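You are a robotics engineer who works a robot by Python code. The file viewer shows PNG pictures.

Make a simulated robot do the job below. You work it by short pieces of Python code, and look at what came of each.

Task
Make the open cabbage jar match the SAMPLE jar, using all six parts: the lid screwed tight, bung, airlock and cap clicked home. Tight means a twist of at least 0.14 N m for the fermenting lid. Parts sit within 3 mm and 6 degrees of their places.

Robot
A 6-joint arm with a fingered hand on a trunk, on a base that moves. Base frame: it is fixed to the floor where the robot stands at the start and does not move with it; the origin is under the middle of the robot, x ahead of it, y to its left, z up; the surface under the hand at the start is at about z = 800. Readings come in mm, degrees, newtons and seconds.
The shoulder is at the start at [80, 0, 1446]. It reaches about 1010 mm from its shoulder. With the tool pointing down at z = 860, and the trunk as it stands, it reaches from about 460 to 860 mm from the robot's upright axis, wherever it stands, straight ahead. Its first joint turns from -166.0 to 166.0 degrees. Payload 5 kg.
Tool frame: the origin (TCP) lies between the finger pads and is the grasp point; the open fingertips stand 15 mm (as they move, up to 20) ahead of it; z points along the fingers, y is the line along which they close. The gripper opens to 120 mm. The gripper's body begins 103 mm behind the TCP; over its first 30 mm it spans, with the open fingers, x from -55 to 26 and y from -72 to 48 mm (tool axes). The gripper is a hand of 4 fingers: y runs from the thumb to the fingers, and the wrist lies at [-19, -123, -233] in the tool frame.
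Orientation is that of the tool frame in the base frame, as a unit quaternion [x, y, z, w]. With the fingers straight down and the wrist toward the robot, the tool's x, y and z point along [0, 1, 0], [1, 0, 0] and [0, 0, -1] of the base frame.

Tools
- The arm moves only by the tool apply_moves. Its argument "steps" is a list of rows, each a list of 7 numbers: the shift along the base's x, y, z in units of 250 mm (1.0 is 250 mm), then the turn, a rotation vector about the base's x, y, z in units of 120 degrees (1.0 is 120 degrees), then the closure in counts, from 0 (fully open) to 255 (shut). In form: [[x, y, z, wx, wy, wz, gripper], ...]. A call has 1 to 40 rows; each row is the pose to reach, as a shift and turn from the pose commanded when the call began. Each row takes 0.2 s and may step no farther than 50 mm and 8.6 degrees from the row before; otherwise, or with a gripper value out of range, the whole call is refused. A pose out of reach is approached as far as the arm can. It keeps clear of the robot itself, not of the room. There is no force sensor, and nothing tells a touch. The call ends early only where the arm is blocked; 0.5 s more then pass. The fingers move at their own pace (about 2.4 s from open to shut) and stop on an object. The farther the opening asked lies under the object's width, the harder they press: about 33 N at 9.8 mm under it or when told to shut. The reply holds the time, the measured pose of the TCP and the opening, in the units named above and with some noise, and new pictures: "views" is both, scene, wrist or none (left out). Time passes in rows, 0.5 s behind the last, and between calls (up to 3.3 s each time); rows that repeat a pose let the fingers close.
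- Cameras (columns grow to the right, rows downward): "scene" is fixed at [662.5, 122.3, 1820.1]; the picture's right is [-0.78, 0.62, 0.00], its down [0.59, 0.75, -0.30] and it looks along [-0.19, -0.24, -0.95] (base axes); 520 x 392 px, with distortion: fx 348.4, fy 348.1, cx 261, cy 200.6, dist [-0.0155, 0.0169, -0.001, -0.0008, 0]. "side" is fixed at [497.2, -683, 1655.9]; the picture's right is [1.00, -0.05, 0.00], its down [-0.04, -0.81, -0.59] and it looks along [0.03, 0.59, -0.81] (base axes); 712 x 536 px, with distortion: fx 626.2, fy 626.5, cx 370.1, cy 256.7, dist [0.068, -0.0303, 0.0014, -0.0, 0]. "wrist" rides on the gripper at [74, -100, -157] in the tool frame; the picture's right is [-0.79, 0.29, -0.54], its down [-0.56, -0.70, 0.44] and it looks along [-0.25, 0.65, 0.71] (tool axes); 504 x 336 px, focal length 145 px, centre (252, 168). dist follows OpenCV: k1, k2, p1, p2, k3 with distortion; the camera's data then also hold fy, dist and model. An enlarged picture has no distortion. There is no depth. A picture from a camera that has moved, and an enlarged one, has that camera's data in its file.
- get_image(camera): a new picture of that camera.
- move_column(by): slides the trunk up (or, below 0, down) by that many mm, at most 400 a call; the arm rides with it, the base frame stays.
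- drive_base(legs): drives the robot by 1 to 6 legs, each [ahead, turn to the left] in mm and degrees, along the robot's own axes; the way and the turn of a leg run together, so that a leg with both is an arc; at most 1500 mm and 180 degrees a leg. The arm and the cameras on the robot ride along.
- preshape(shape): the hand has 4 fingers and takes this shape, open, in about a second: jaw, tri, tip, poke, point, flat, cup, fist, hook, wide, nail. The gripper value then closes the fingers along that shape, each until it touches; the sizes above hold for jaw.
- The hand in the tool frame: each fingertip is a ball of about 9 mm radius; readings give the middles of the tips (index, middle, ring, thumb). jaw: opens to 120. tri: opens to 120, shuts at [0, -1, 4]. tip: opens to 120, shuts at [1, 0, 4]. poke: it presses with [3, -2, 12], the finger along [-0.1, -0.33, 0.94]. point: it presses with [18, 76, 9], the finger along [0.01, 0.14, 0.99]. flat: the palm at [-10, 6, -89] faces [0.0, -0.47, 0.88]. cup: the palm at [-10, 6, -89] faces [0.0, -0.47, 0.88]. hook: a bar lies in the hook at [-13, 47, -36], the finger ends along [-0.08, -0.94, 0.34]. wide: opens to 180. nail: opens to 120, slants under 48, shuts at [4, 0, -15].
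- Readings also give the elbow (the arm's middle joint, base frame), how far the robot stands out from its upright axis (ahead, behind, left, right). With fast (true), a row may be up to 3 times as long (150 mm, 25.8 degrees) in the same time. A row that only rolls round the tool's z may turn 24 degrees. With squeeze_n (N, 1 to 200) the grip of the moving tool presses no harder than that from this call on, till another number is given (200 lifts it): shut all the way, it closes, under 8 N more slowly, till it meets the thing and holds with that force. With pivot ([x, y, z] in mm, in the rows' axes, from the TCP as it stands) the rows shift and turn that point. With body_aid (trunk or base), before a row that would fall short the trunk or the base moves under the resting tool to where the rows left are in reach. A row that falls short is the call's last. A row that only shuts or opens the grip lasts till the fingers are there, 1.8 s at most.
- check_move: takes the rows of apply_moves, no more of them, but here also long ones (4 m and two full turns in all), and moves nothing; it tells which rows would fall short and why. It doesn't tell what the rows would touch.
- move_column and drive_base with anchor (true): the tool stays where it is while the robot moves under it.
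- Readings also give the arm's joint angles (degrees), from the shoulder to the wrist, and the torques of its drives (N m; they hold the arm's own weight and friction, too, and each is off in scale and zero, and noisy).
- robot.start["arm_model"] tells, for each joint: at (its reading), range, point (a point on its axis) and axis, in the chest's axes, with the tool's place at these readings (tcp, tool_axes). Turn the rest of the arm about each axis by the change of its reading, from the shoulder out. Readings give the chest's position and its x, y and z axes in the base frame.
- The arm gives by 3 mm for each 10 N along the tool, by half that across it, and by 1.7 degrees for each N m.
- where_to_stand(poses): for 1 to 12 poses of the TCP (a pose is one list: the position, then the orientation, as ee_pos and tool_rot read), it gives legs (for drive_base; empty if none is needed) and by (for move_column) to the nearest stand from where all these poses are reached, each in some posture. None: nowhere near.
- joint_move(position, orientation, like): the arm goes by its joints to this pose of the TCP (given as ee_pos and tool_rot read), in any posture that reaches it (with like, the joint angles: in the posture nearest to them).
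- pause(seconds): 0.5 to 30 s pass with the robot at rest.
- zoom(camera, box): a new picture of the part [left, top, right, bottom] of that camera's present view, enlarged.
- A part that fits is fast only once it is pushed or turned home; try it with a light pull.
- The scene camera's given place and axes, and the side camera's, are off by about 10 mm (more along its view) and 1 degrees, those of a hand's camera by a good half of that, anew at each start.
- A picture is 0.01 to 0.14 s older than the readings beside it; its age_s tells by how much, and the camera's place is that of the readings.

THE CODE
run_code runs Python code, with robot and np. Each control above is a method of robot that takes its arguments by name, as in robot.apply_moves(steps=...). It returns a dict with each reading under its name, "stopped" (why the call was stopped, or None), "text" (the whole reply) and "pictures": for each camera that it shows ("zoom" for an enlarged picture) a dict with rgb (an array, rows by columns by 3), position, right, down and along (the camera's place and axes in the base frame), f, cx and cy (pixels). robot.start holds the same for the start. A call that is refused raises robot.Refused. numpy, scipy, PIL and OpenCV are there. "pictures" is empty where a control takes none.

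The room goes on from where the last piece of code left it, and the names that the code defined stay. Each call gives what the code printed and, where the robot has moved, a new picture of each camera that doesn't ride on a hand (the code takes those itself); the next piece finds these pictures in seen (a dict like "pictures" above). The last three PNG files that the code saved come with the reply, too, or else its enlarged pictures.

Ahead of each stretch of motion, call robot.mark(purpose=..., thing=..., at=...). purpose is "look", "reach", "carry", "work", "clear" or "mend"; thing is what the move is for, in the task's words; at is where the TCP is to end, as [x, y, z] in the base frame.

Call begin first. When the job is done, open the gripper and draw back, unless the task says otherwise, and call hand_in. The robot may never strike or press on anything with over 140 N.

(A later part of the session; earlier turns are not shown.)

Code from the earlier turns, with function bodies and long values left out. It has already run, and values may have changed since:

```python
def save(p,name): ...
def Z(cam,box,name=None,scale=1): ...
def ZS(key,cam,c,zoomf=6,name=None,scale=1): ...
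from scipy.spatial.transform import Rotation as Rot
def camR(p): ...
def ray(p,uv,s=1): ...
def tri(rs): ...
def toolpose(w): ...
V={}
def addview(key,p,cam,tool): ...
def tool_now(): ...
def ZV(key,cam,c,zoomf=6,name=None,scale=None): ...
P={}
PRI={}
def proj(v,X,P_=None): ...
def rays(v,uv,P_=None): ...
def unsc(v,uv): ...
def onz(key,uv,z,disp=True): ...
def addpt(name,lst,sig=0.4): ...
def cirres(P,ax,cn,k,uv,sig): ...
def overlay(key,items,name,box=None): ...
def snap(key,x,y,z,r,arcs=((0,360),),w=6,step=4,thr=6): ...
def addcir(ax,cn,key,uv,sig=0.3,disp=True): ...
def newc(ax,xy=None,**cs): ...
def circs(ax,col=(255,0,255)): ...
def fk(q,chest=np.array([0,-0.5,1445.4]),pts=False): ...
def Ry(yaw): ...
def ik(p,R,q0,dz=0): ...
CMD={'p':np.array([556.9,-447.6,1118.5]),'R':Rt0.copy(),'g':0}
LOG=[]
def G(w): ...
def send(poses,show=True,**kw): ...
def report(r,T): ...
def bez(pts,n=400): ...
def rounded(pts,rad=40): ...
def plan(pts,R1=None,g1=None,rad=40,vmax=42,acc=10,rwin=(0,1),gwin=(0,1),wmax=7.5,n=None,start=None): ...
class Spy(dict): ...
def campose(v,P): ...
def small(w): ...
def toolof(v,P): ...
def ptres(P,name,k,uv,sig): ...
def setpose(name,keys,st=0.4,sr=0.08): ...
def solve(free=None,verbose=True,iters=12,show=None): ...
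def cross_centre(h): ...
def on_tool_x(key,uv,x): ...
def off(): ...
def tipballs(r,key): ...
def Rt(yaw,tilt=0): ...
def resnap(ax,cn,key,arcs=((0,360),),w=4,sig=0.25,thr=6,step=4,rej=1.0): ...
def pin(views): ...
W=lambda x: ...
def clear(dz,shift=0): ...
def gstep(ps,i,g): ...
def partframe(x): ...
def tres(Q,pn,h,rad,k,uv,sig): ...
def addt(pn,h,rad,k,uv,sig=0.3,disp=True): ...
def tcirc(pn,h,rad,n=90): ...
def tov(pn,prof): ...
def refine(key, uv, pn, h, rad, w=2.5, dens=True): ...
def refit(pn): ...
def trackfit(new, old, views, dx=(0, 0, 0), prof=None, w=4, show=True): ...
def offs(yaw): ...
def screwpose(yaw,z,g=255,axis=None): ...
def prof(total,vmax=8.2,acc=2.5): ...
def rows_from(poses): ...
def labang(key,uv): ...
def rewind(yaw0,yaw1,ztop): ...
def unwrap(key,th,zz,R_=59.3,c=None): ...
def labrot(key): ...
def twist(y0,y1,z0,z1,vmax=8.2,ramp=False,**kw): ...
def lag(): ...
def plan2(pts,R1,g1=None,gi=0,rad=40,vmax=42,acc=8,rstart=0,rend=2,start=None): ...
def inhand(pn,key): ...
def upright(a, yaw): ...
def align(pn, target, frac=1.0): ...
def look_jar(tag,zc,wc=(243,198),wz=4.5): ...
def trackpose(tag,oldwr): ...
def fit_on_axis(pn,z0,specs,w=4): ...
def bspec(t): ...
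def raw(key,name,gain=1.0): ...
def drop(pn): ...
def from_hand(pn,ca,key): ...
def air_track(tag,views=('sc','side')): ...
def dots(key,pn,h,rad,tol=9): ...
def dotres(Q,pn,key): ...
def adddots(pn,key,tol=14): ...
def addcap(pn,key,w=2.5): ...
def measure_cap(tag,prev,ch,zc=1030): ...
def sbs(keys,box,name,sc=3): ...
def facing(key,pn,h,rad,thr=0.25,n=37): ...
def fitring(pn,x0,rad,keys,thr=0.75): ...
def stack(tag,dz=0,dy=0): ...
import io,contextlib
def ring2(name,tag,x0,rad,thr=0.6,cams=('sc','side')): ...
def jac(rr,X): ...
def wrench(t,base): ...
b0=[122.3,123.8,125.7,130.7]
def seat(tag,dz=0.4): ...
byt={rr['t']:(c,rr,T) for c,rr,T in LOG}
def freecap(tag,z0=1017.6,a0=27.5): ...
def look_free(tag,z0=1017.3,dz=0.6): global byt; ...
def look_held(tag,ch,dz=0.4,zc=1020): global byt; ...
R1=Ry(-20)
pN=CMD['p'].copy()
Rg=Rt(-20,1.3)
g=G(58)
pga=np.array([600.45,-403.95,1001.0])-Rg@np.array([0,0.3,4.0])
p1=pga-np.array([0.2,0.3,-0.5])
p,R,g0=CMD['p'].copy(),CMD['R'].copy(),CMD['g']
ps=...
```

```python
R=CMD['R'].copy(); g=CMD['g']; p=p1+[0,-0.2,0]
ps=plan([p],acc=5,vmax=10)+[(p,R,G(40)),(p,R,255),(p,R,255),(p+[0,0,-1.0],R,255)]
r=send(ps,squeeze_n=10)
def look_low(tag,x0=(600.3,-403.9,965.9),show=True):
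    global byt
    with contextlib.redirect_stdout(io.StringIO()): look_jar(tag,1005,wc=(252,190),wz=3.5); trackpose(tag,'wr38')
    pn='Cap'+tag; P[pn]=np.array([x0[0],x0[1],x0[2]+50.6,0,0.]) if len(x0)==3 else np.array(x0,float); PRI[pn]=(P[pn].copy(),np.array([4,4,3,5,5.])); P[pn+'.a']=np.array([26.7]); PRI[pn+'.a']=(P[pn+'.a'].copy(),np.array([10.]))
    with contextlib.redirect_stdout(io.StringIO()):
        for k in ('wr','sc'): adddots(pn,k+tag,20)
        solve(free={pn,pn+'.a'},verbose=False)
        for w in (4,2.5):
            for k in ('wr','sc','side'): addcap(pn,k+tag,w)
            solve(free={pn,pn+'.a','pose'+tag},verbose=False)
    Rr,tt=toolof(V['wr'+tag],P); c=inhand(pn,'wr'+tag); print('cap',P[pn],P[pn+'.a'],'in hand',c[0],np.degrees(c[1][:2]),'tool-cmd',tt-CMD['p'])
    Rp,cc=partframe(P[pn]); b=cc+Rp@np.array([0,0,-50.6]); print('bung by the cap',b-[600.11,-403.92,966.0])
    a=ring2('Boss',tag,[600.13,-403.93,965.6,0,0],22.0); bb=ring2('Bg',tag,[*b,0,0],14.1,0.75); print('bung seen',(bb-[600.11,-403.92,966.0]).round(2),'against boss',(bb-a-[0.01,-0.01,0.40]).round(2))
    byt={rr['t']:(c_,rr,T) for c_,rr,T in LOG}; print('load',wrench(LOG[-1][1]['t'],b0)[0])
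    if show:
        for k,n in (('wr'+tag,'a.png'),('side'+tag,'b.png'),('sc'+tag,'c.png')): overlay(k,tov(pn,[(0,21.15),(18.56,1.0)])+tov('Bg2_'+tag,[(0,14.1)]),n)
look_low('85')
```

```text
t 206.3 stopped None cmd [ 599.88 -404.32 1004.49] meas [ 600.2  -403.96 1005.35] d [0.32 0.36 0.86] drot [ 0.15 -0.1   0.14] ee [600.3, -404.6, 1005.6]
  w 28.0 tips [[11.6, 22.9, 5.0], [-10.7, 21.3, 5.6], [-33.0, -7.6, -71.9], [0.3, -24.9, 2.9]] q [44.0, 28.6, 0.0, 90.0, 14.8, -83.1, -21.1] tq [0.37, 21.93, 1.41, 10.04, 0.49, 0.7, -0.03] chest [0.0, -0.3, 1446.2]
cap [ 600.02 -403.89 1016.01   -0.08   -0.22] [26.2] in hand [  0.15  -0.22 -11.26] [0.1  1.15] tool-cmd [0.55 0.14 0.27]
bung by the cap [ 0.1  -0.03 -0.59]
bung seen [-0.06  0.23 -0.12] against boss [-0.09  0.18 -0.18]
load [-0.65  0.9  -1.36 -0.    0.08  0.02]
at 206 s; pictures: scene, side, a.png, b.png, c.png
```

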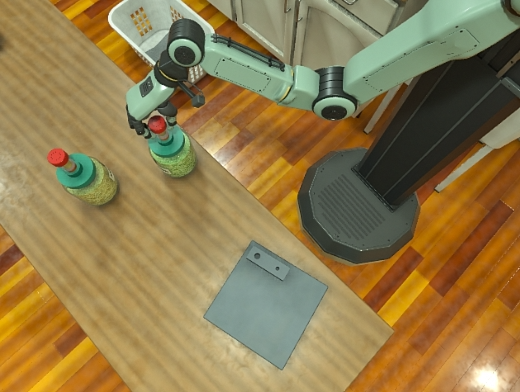

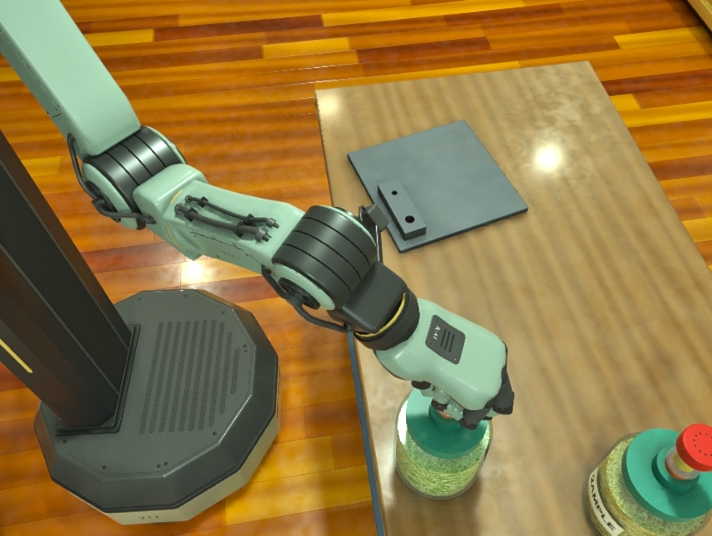

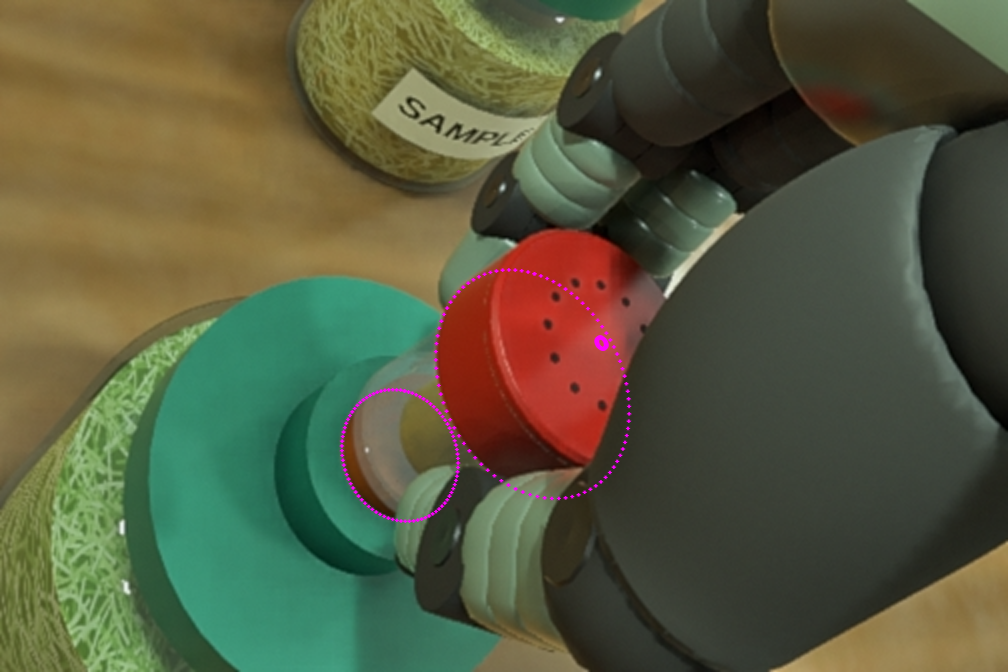

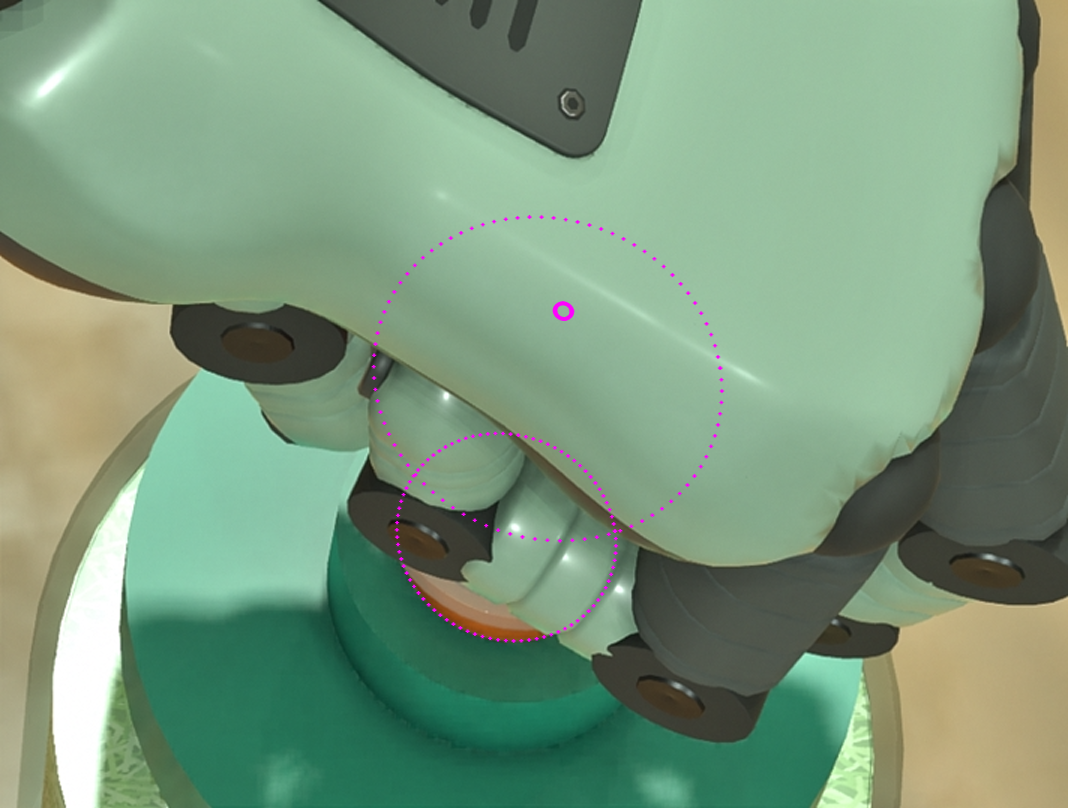

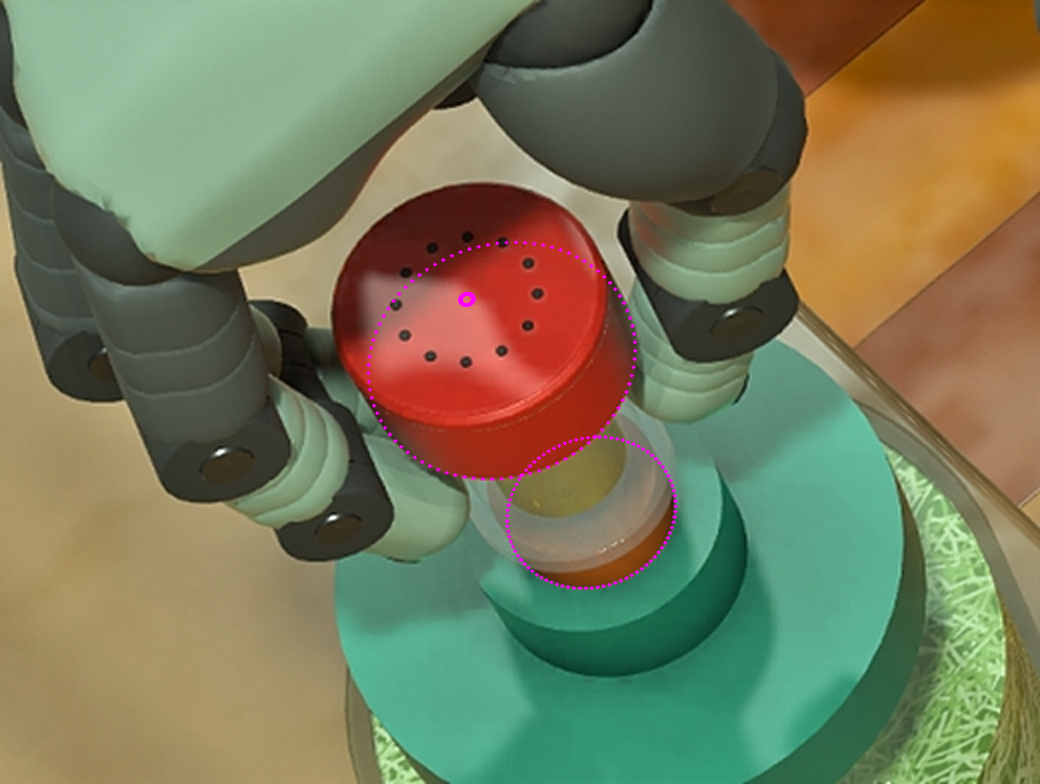

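```python
p=CMD['p'].copy(); R=CMD['R'].copy()
r=send([(p+[0.1,-0.2,-2],R,255),(p+[0.3,-0.4,-4.5],R,255),(p+[0.4,-0.5,-6.5],R,255)])
look_low('86',show=False); overlay('sc86',tov('Bg2_86',[(0,14.1)]),'c.png')
```

```text
t 207.3 stopped None cmd [ 600.28 -404.82  997.99] meas [ 600.79 -403.6  1004.18] d [0.51 1.21 6.18] drot [ 0.01 -0.15  0.16] ee [601.1, -405.1, 1004.1]
  w 27.7 tips [[11.4, 20.9, 5.3], [-12.5, 19.9, 4.5], [-32.5, -4.5, -76.1], [0.3, -24.9, 2.9]] q [44.0, 28.6, 0.0, 89.6, 14.9, -82.5, -21.3] tq [0.46, 18.0, 1.61, 7.17, -0.12, 0.21, -0.06] chest [-1.2, 0.5, 1445.0]
cap [ 599.86 -403.77 1016.33    0.07    0.01] [25.55] in hand [  0.17  -0.51 -12.67] [-0.08  1.56] tool-cmd [0.32 0.6  5.69]
bung by the cap [-0.26  0.21 -0.27]
bung seen [-0.2   0.16 -0.15] against boss [-0.24  0.13 -0.2 ]
load [ 0.4  -0.3  -8.33  0.08  0.21 -0.04]
at 207 s; pictures: scene, side, c.png
```

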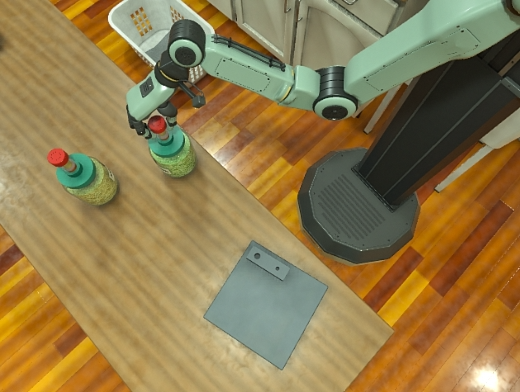

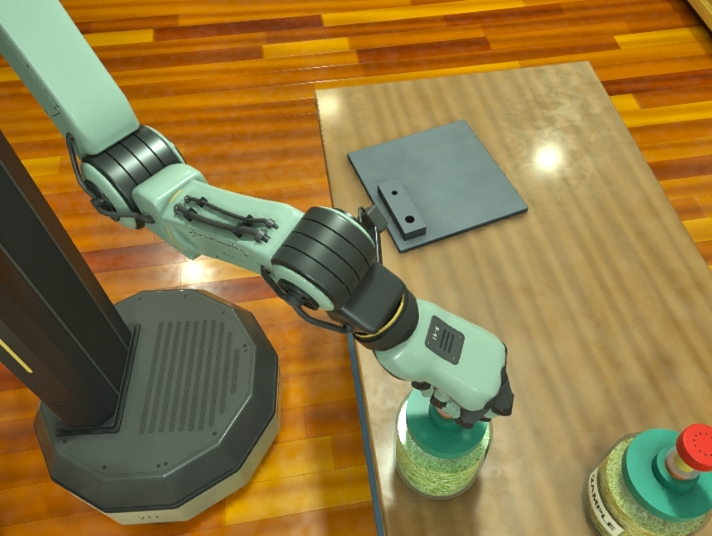

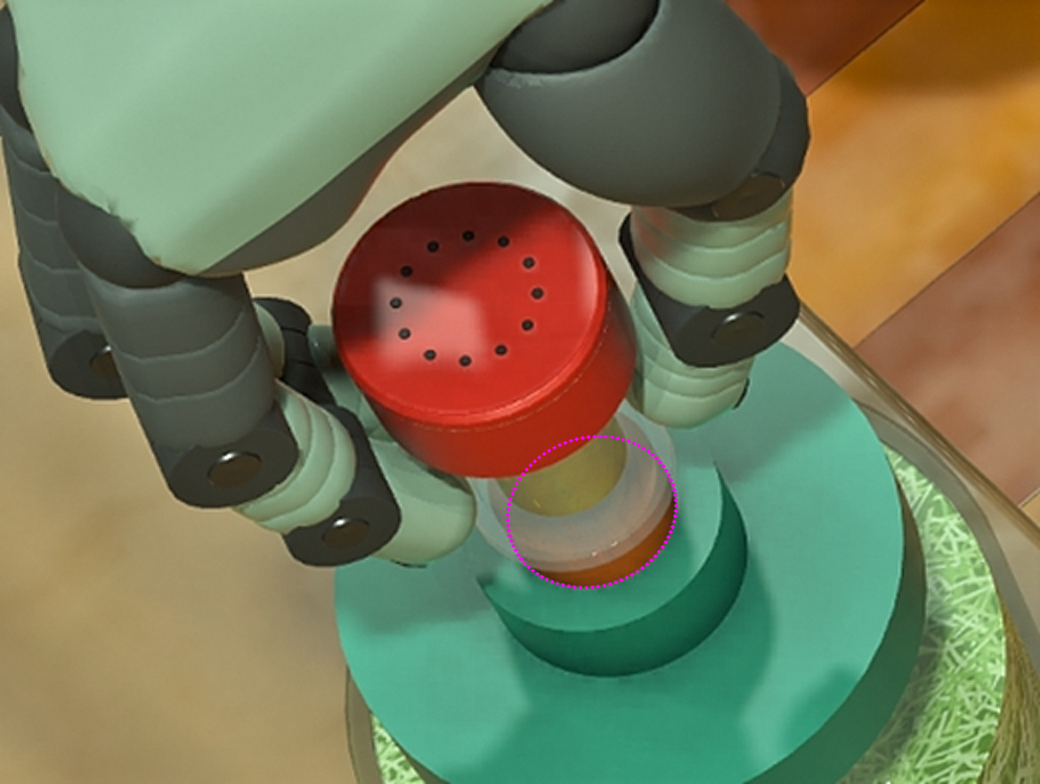

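```python
R=CMD['R'].copy(); xy=np.array([599.95,-404.5])
r=send([(np.r_[xy,z],R,255) for z in (1001.5,1005.5,1009,1010.5,1010,1008,1006.5)])
look_low('87',(600.1,-403.9,967.3),show=False); overlay('sc87',tov('Bg2_87',[(0,14.1)]),'c.png')
```

```text
t 208.9 stopped None cmd [ 599.95 -404.5  1006.5 ] meas [ 599.78 -404.75 1007.75] d [-0.17 -0.25  1.25] drot [0.14 0.08 0.18] ee [600.1, -404.3, 1008.6]
  w 28.3 tips [[11.4, 20.9, 5.3], [-12.5, 19.9, 4.5], [-32.5, -4.5, -76.1], [0.3, -24.9, 2.9]] q [44.0, 28.8, 0.0, 90.1, 14.8, -83.4, -21.0] tq [0.1, 23.44, 1.41, 10.54, 0.58, 1.08, -0.1] chest [-0.2, -0.7, 1445.7]
cap [ 600.21 -403.98 1018.79    0.29    0.28] [25.77] in hand [  0.05  -0.12 -11.58] [-0.12  1.62] tool-cmd [0.61 0.36 0.71]
bung by the cap [-0.14  0.2   2.19]
bung seen [-0.24  0.23  2.41] against boss [-0.26  0.18  2.35]
load [ 0.45  0.48  0.01 -0.07  0.21  0.06]
at 209 s; pictures: scene, side, c.png
```

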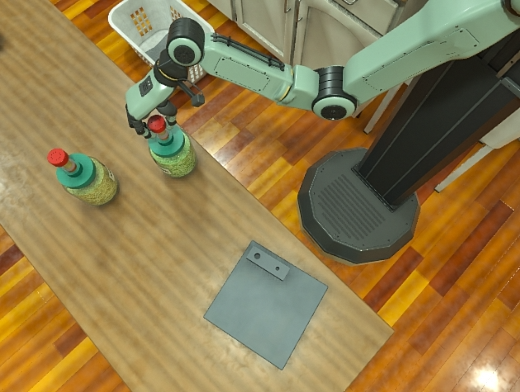

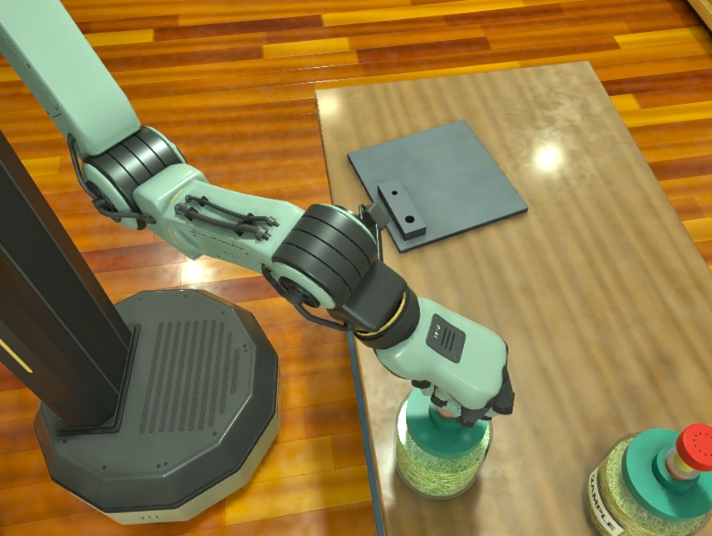

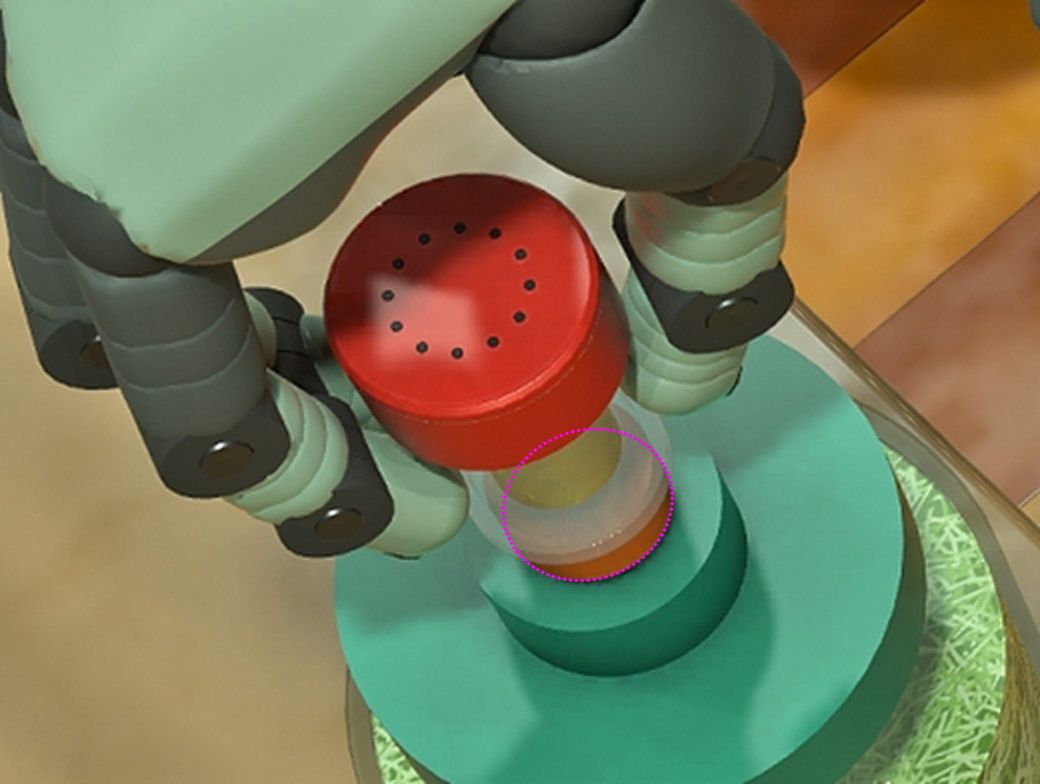

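```python
R1=Rot.from_rotvec(np.radians([-0.25,-0.25,0])).as_matrix()@R; xy=xy+[0.1,-0.1]
r=send([(np.r_[xy,z],R1,255) for z in (1005.5,1004.6,1004.6)])
look_low('88',(600.1,-403.9,967.1),show=False); overlay('sc88',tov('Bg2_88',[(0,14.1)]),'c.png')
```

```text
t 209.6 stopped None cmd [ 600.05 -404.6  1004.6 ] meas [ 601.59 -403.98 1005.44] d [1.54 0.62 0.84] drot [ 0.12 -0.14  0.24] ee [600.8, -404.8, 1005.8]
  w 28.3 tips [[11.4, 20.9, 5.3], [-12.5, 19.9, 4.5], [-32.5, -4.5, -76.1], [0.3, -24.9, 2.9]] q [44.0, 28.5, 0.0, 90.2, 14.9, -82.6, -21.2] tq [0.55, 22.38, 1.93, 9.92, 0.48, 1.15, -0.1] chest [-0.5, -0.4, 1445.7]
cap [ 600.35 -404.34 1017.38    0.39    0.13] [25.73] in hand [ -0.03  -0.15 -11.87] [-0.36  2.05] tool-cmd [0.8  0.1  0.92]
bung by the cap [ 0.12 -0.08  0.78]
bung seen [0.1  0.05 1.11] against boss [0.06 0.01 1.05]
load [ 0.66 -0.28 -2.11 -0.01  0.01  0.06]
at 210 s; pictures: scene, side, c.png
```

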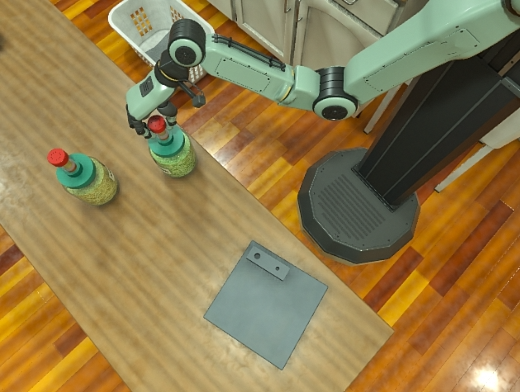

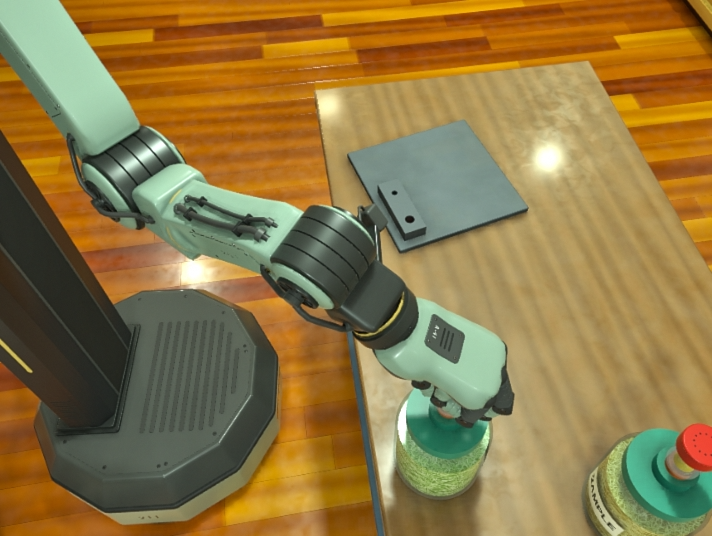

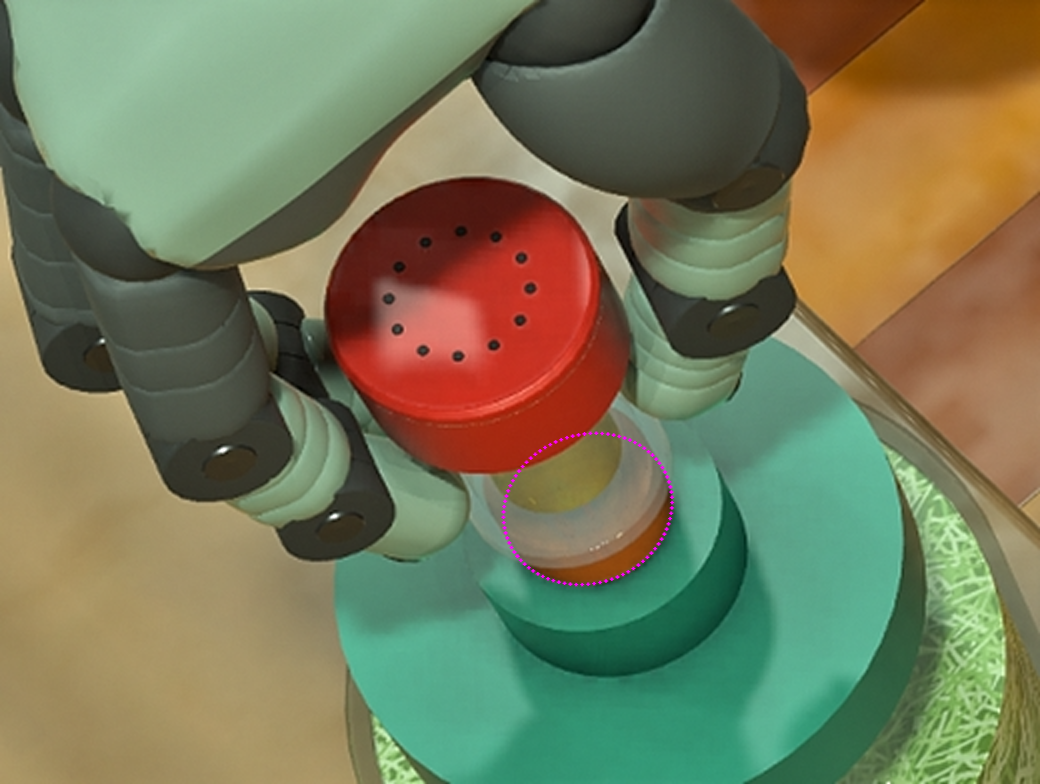

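```python
p,R=CMD['p'].copy(),CMD['R'].copy(); R1=Ry(-20); g=G(56)
p1=np.array([600.1,-403.9,0])-R1@np.array([0,-41.0,0]); p1[2]=1056; p1[:2]-=[0.4,0.0]
robot.mark(purpose='mend',thing='bung',at=[float(x) for x in p1])
ps=[(p,R,g)]+plan([np.r_[p[:2],1062],p1+[0,0,6],p1],R1,g,rad=8,vmax=16,acc=5,rwin=(0.55,1),start=(p,R,g))
for q in ps: print(q[0])
r=send(ps,squeeze_n=20)
look_free('89',1017.8,1.1)
```

```text
[ 600.05 -404.6  1004.6 ]
[ 600.05 -404.6  1006.78]
[ 600.05 -404.6  1013.32]
[ 600.05 -404.6  1024.22]
[ 600.05 -404.6  1038.77]
[ 600.05 -404.6  1053.71]
[ 609.18 -407.79 1062.  ]
[ 622.92 -412.58 1062.  ]
[ 633.2  -416.17 1061.8 ]
[ 637.93 -417.82 1058.15]
[ 638.23 -417.92 1056.  ]
t 213.5 stopped None cmd [ 638.23 -417.92 1056.  ] meas [ 639.14 -417.9  1055.39] d [ 0.92  0.02 -0.61] drot [ 0.15 -0.06  0.18] ee [640.4, -418.1, 1055.5]
  w 54.9 tips [[10.8, 36.9, 4.9], [-13.3, 36.8, 5.0], [-31.9, -8.0, -65.6], [0.0, -37.5, 4.1]] q [42.2, 37.4, 0.0, 83.9, 13.4, -86.3, -18.9] tq [0.65, 27.23, 1.53, 10.89, 0.56, 1.19, 0.01] chest [-0.2, -0.4, 1445.7]
cap [ 600.16 -403.8  1017.85    0.03    0.03] [25.82] tool [ 639.79 -417.93 1055.3 ] minus cmd [ 1.56 -0.01 -0.7 ] thumb [ 604.52 -405.2  1051.16]
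89 bung against its clicked place [0.05 0.06 1.13]
load [ 0.38 -0.38  1.2   0.22  0.18  0.05]
at 213 s; pictures: scene, side, b.png, c.png
```

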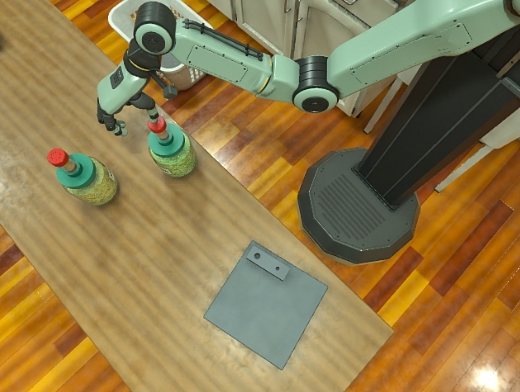

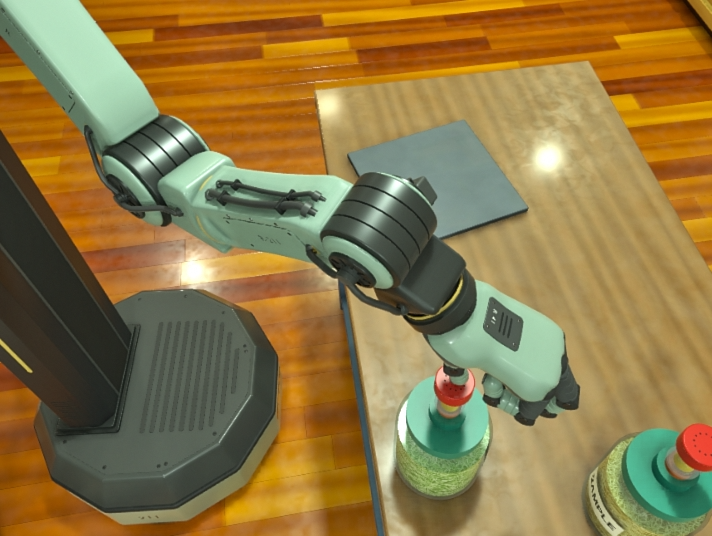

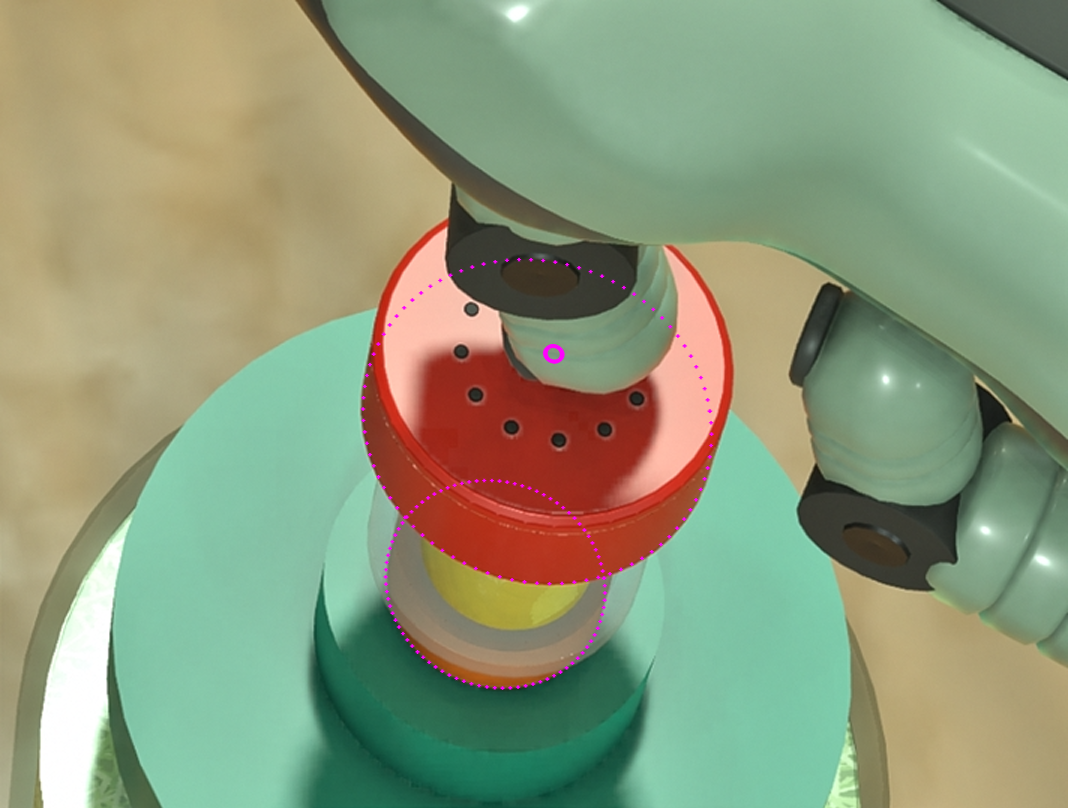

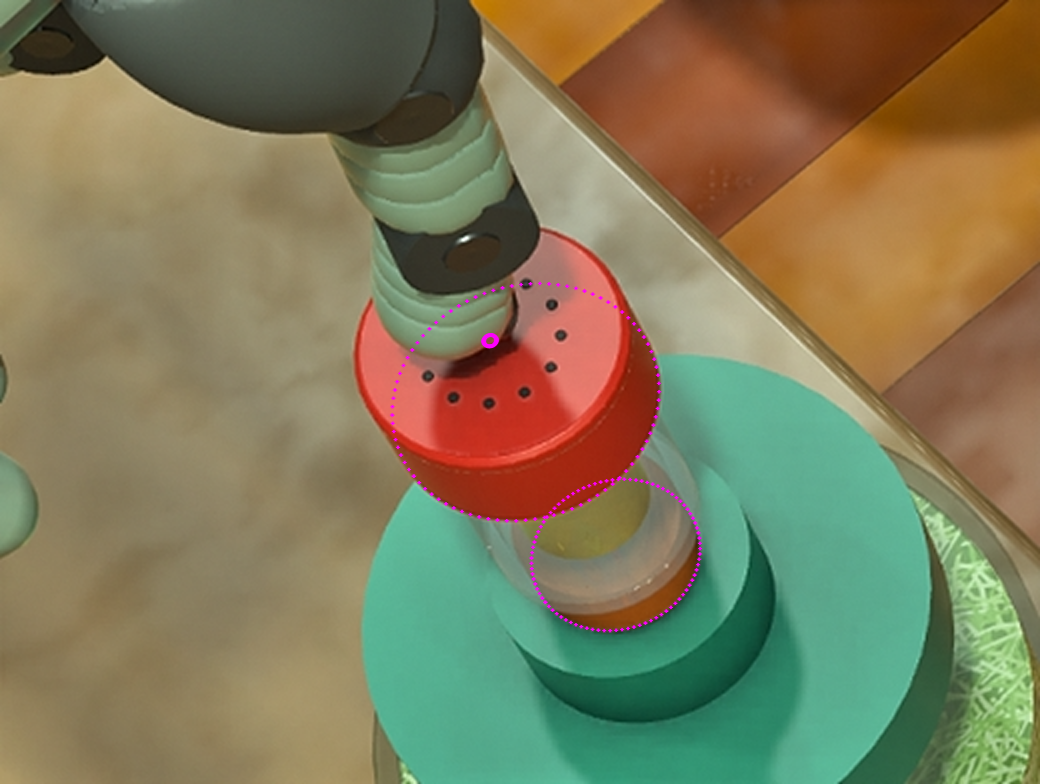

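```python
pN=CMD['p'].copy()+[-0.6,0.2,0]; R=CMD['R'].copy(); g=CMD['g']
r=send([(np.r_[pN[:2],z],R,g) for z in (1053.5,1050.5,1047,1043.5)])
look_free('90',1016.5,0)
```

```text
t 214.7 stopped None cmd [ 637.63 -417.72 1043.5 ] meas [ 637.87 -417.92 1049.78] d [ 0.25 -0.2   6.28] drot [0.23 0.16 0.14] ee [637.3, -417.3, 1049.2]
  w 56.5 tips [[10.8, 36.9, 4.9], [-13.3, 36.8, 5.0], [-31.9, -8.0, -65.6], [-0.9, -39.5, 3.0]] q [42.1, 37.1, 0.0, 83.1, 13.3, -85.7, -19.1] tq [-0.17, 20.3, 1.8, 6.88, 0.02, 0.38, -0.12] chest [-0.9, 1.9, 1445.6]
cap [ 600.26 -403.67 1016.4    -0.1    -0.15] [25.88] tool [ 638.44 -417.76 1049.03] minus cmd [ 0.81 -0.04  5.53] thumb [ 600.97 -405.18 1046.19]
90 bung against its clicked place [ 0.07  0.02 -0.18]
load [ 1.02  0.18 -9.33  0.02  0.45 -0.  ]
at 215 s; pictures: scene, side, b.png, c.png
```

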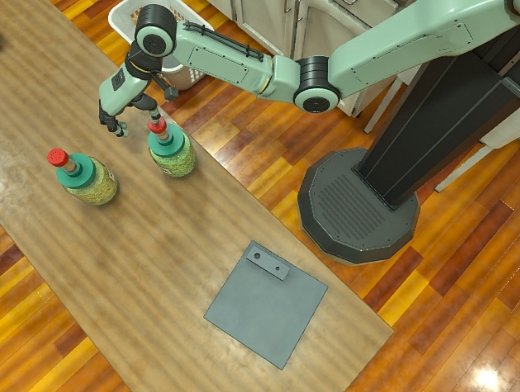

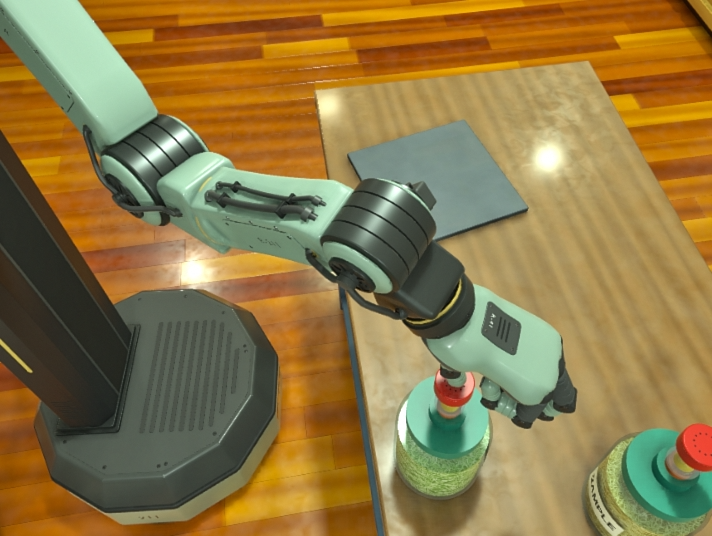

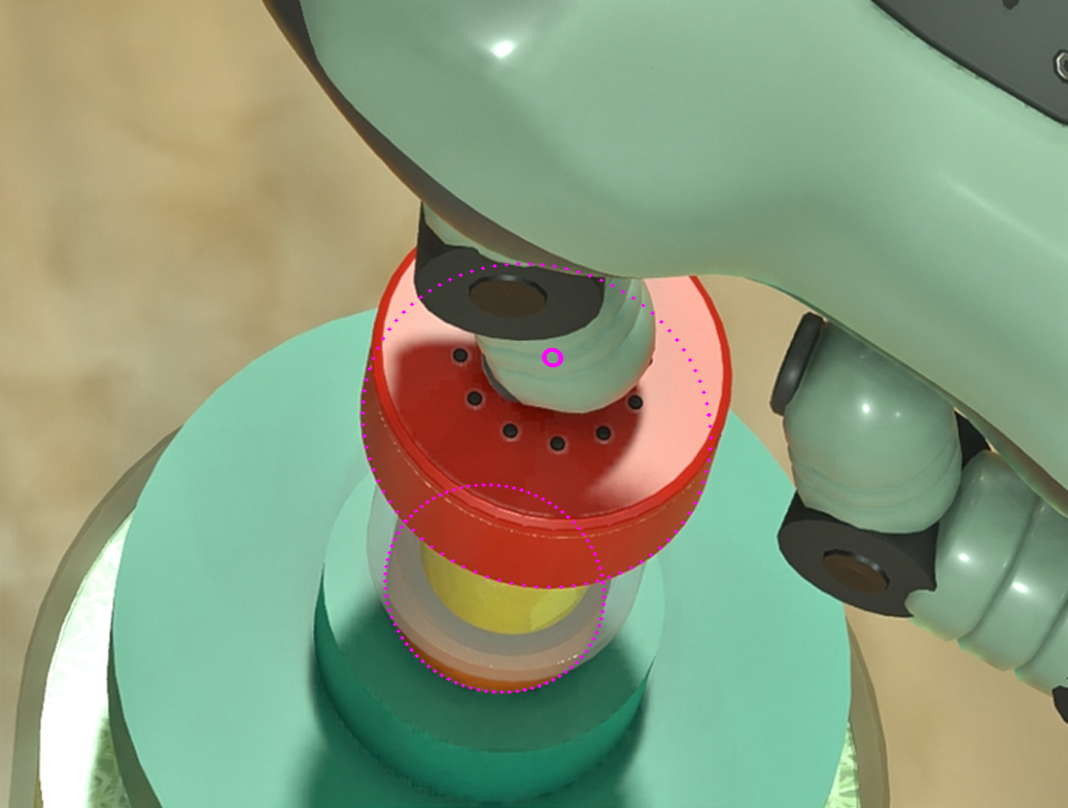

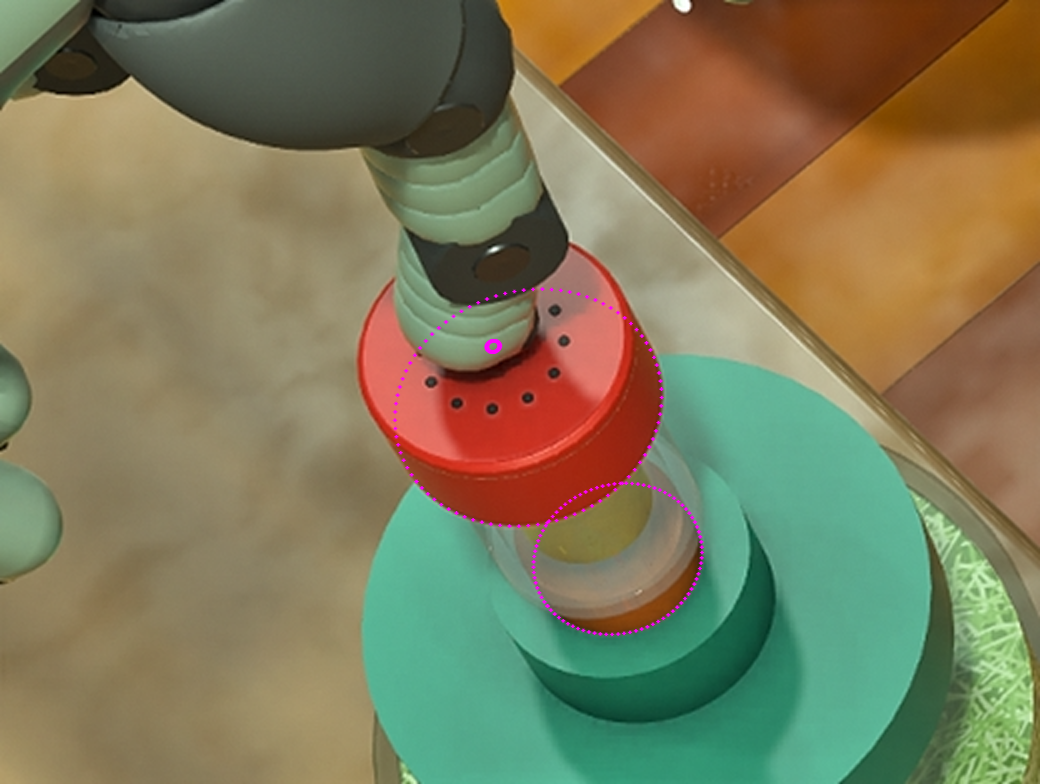

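```python
print({k:P[k] for k in P if len(P[k])==3 and not k.startswith(('S.','L.'))})
ZV('scR0','scene',(270,264),6,'a.png'); ZV('sideR0','side',(408,212),6,'b.png')
print([k for k in V if k.startswith(('wr','sc','side')) and k[-2:] in ('27','28','36','37','38')])
overlay('sc38',tov('Air38',[(-0.8,17.23),(-0.8-10,4.9),(-0.8-15,4.9)]),'c.png')
```

```text
{'cap': array([560.18, 108.55, 829.39]), 'bung': array([593.93, -14.04, 845.66]), 'r1': array([543.88,  68.28, 832.63]), 'r2': array([580.74,  82.62, 832.6 ]), 'r3': array([620.96, -30.47, 832.62]), 'r4': array([583.71, -43.8 , 832.63]), 'knob': array([689.64,  45.96, 842.38]), 'float': array([777.75,  35.39, 857.44]), 'lid': array([655.98, 159.32, 846.52]), 'air': array([572.31,  47.15, 878.55]), 'T_sA': array([  -4.54,  -26.56, -154.66]), 'T_sB': array([  -4.54,   -1.65, -136.65]), 'T_sC': array([ -28.77,   -1.79, -136.75]), 'T_sD': array([ -28.62,  -26.58, -154.67]), 'scap': array([ 839.97, -480.23, 1035.27]), 'tabc': array([430.77, 369.27, 797.92]), 'trc1': array([493.91, 170.7 , 809.97]), 'trc3': array([807.52,  21.58, 809.97]), 'slab': array([ 788.07, -450.58,  839.28]), 'slab2': array([ 788.15, -449.78,  875.15]), 'T_idx0': array([ 7.67, 68.2 ,  4.29]), 'T_th0': array([ -0.29, -69.67,   2.34]), 'T_mid0': array([-13.93,  68.8 ,   4.98]), 'T_rg0': array([-36.21,  68.62,  -0.12]), 'T_idx2': array([12.3, 34.8,  4.8]), 'T_mid2': array([-11.8,  34.8,   4.5]), 'T_rg2': array([-33.6,  -7.5, -65.7]), 'T_th2': array([ -0.6, -36.6,   4.6])}
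['scL27', 'wr27', 'side27', 'wr28', 'side28', 'wr36', 'side36', 'wr37', 'side37', 'sc38', 'side38', 'wr38']
at 215 s; pictures: a.png, b.png, c.png
```

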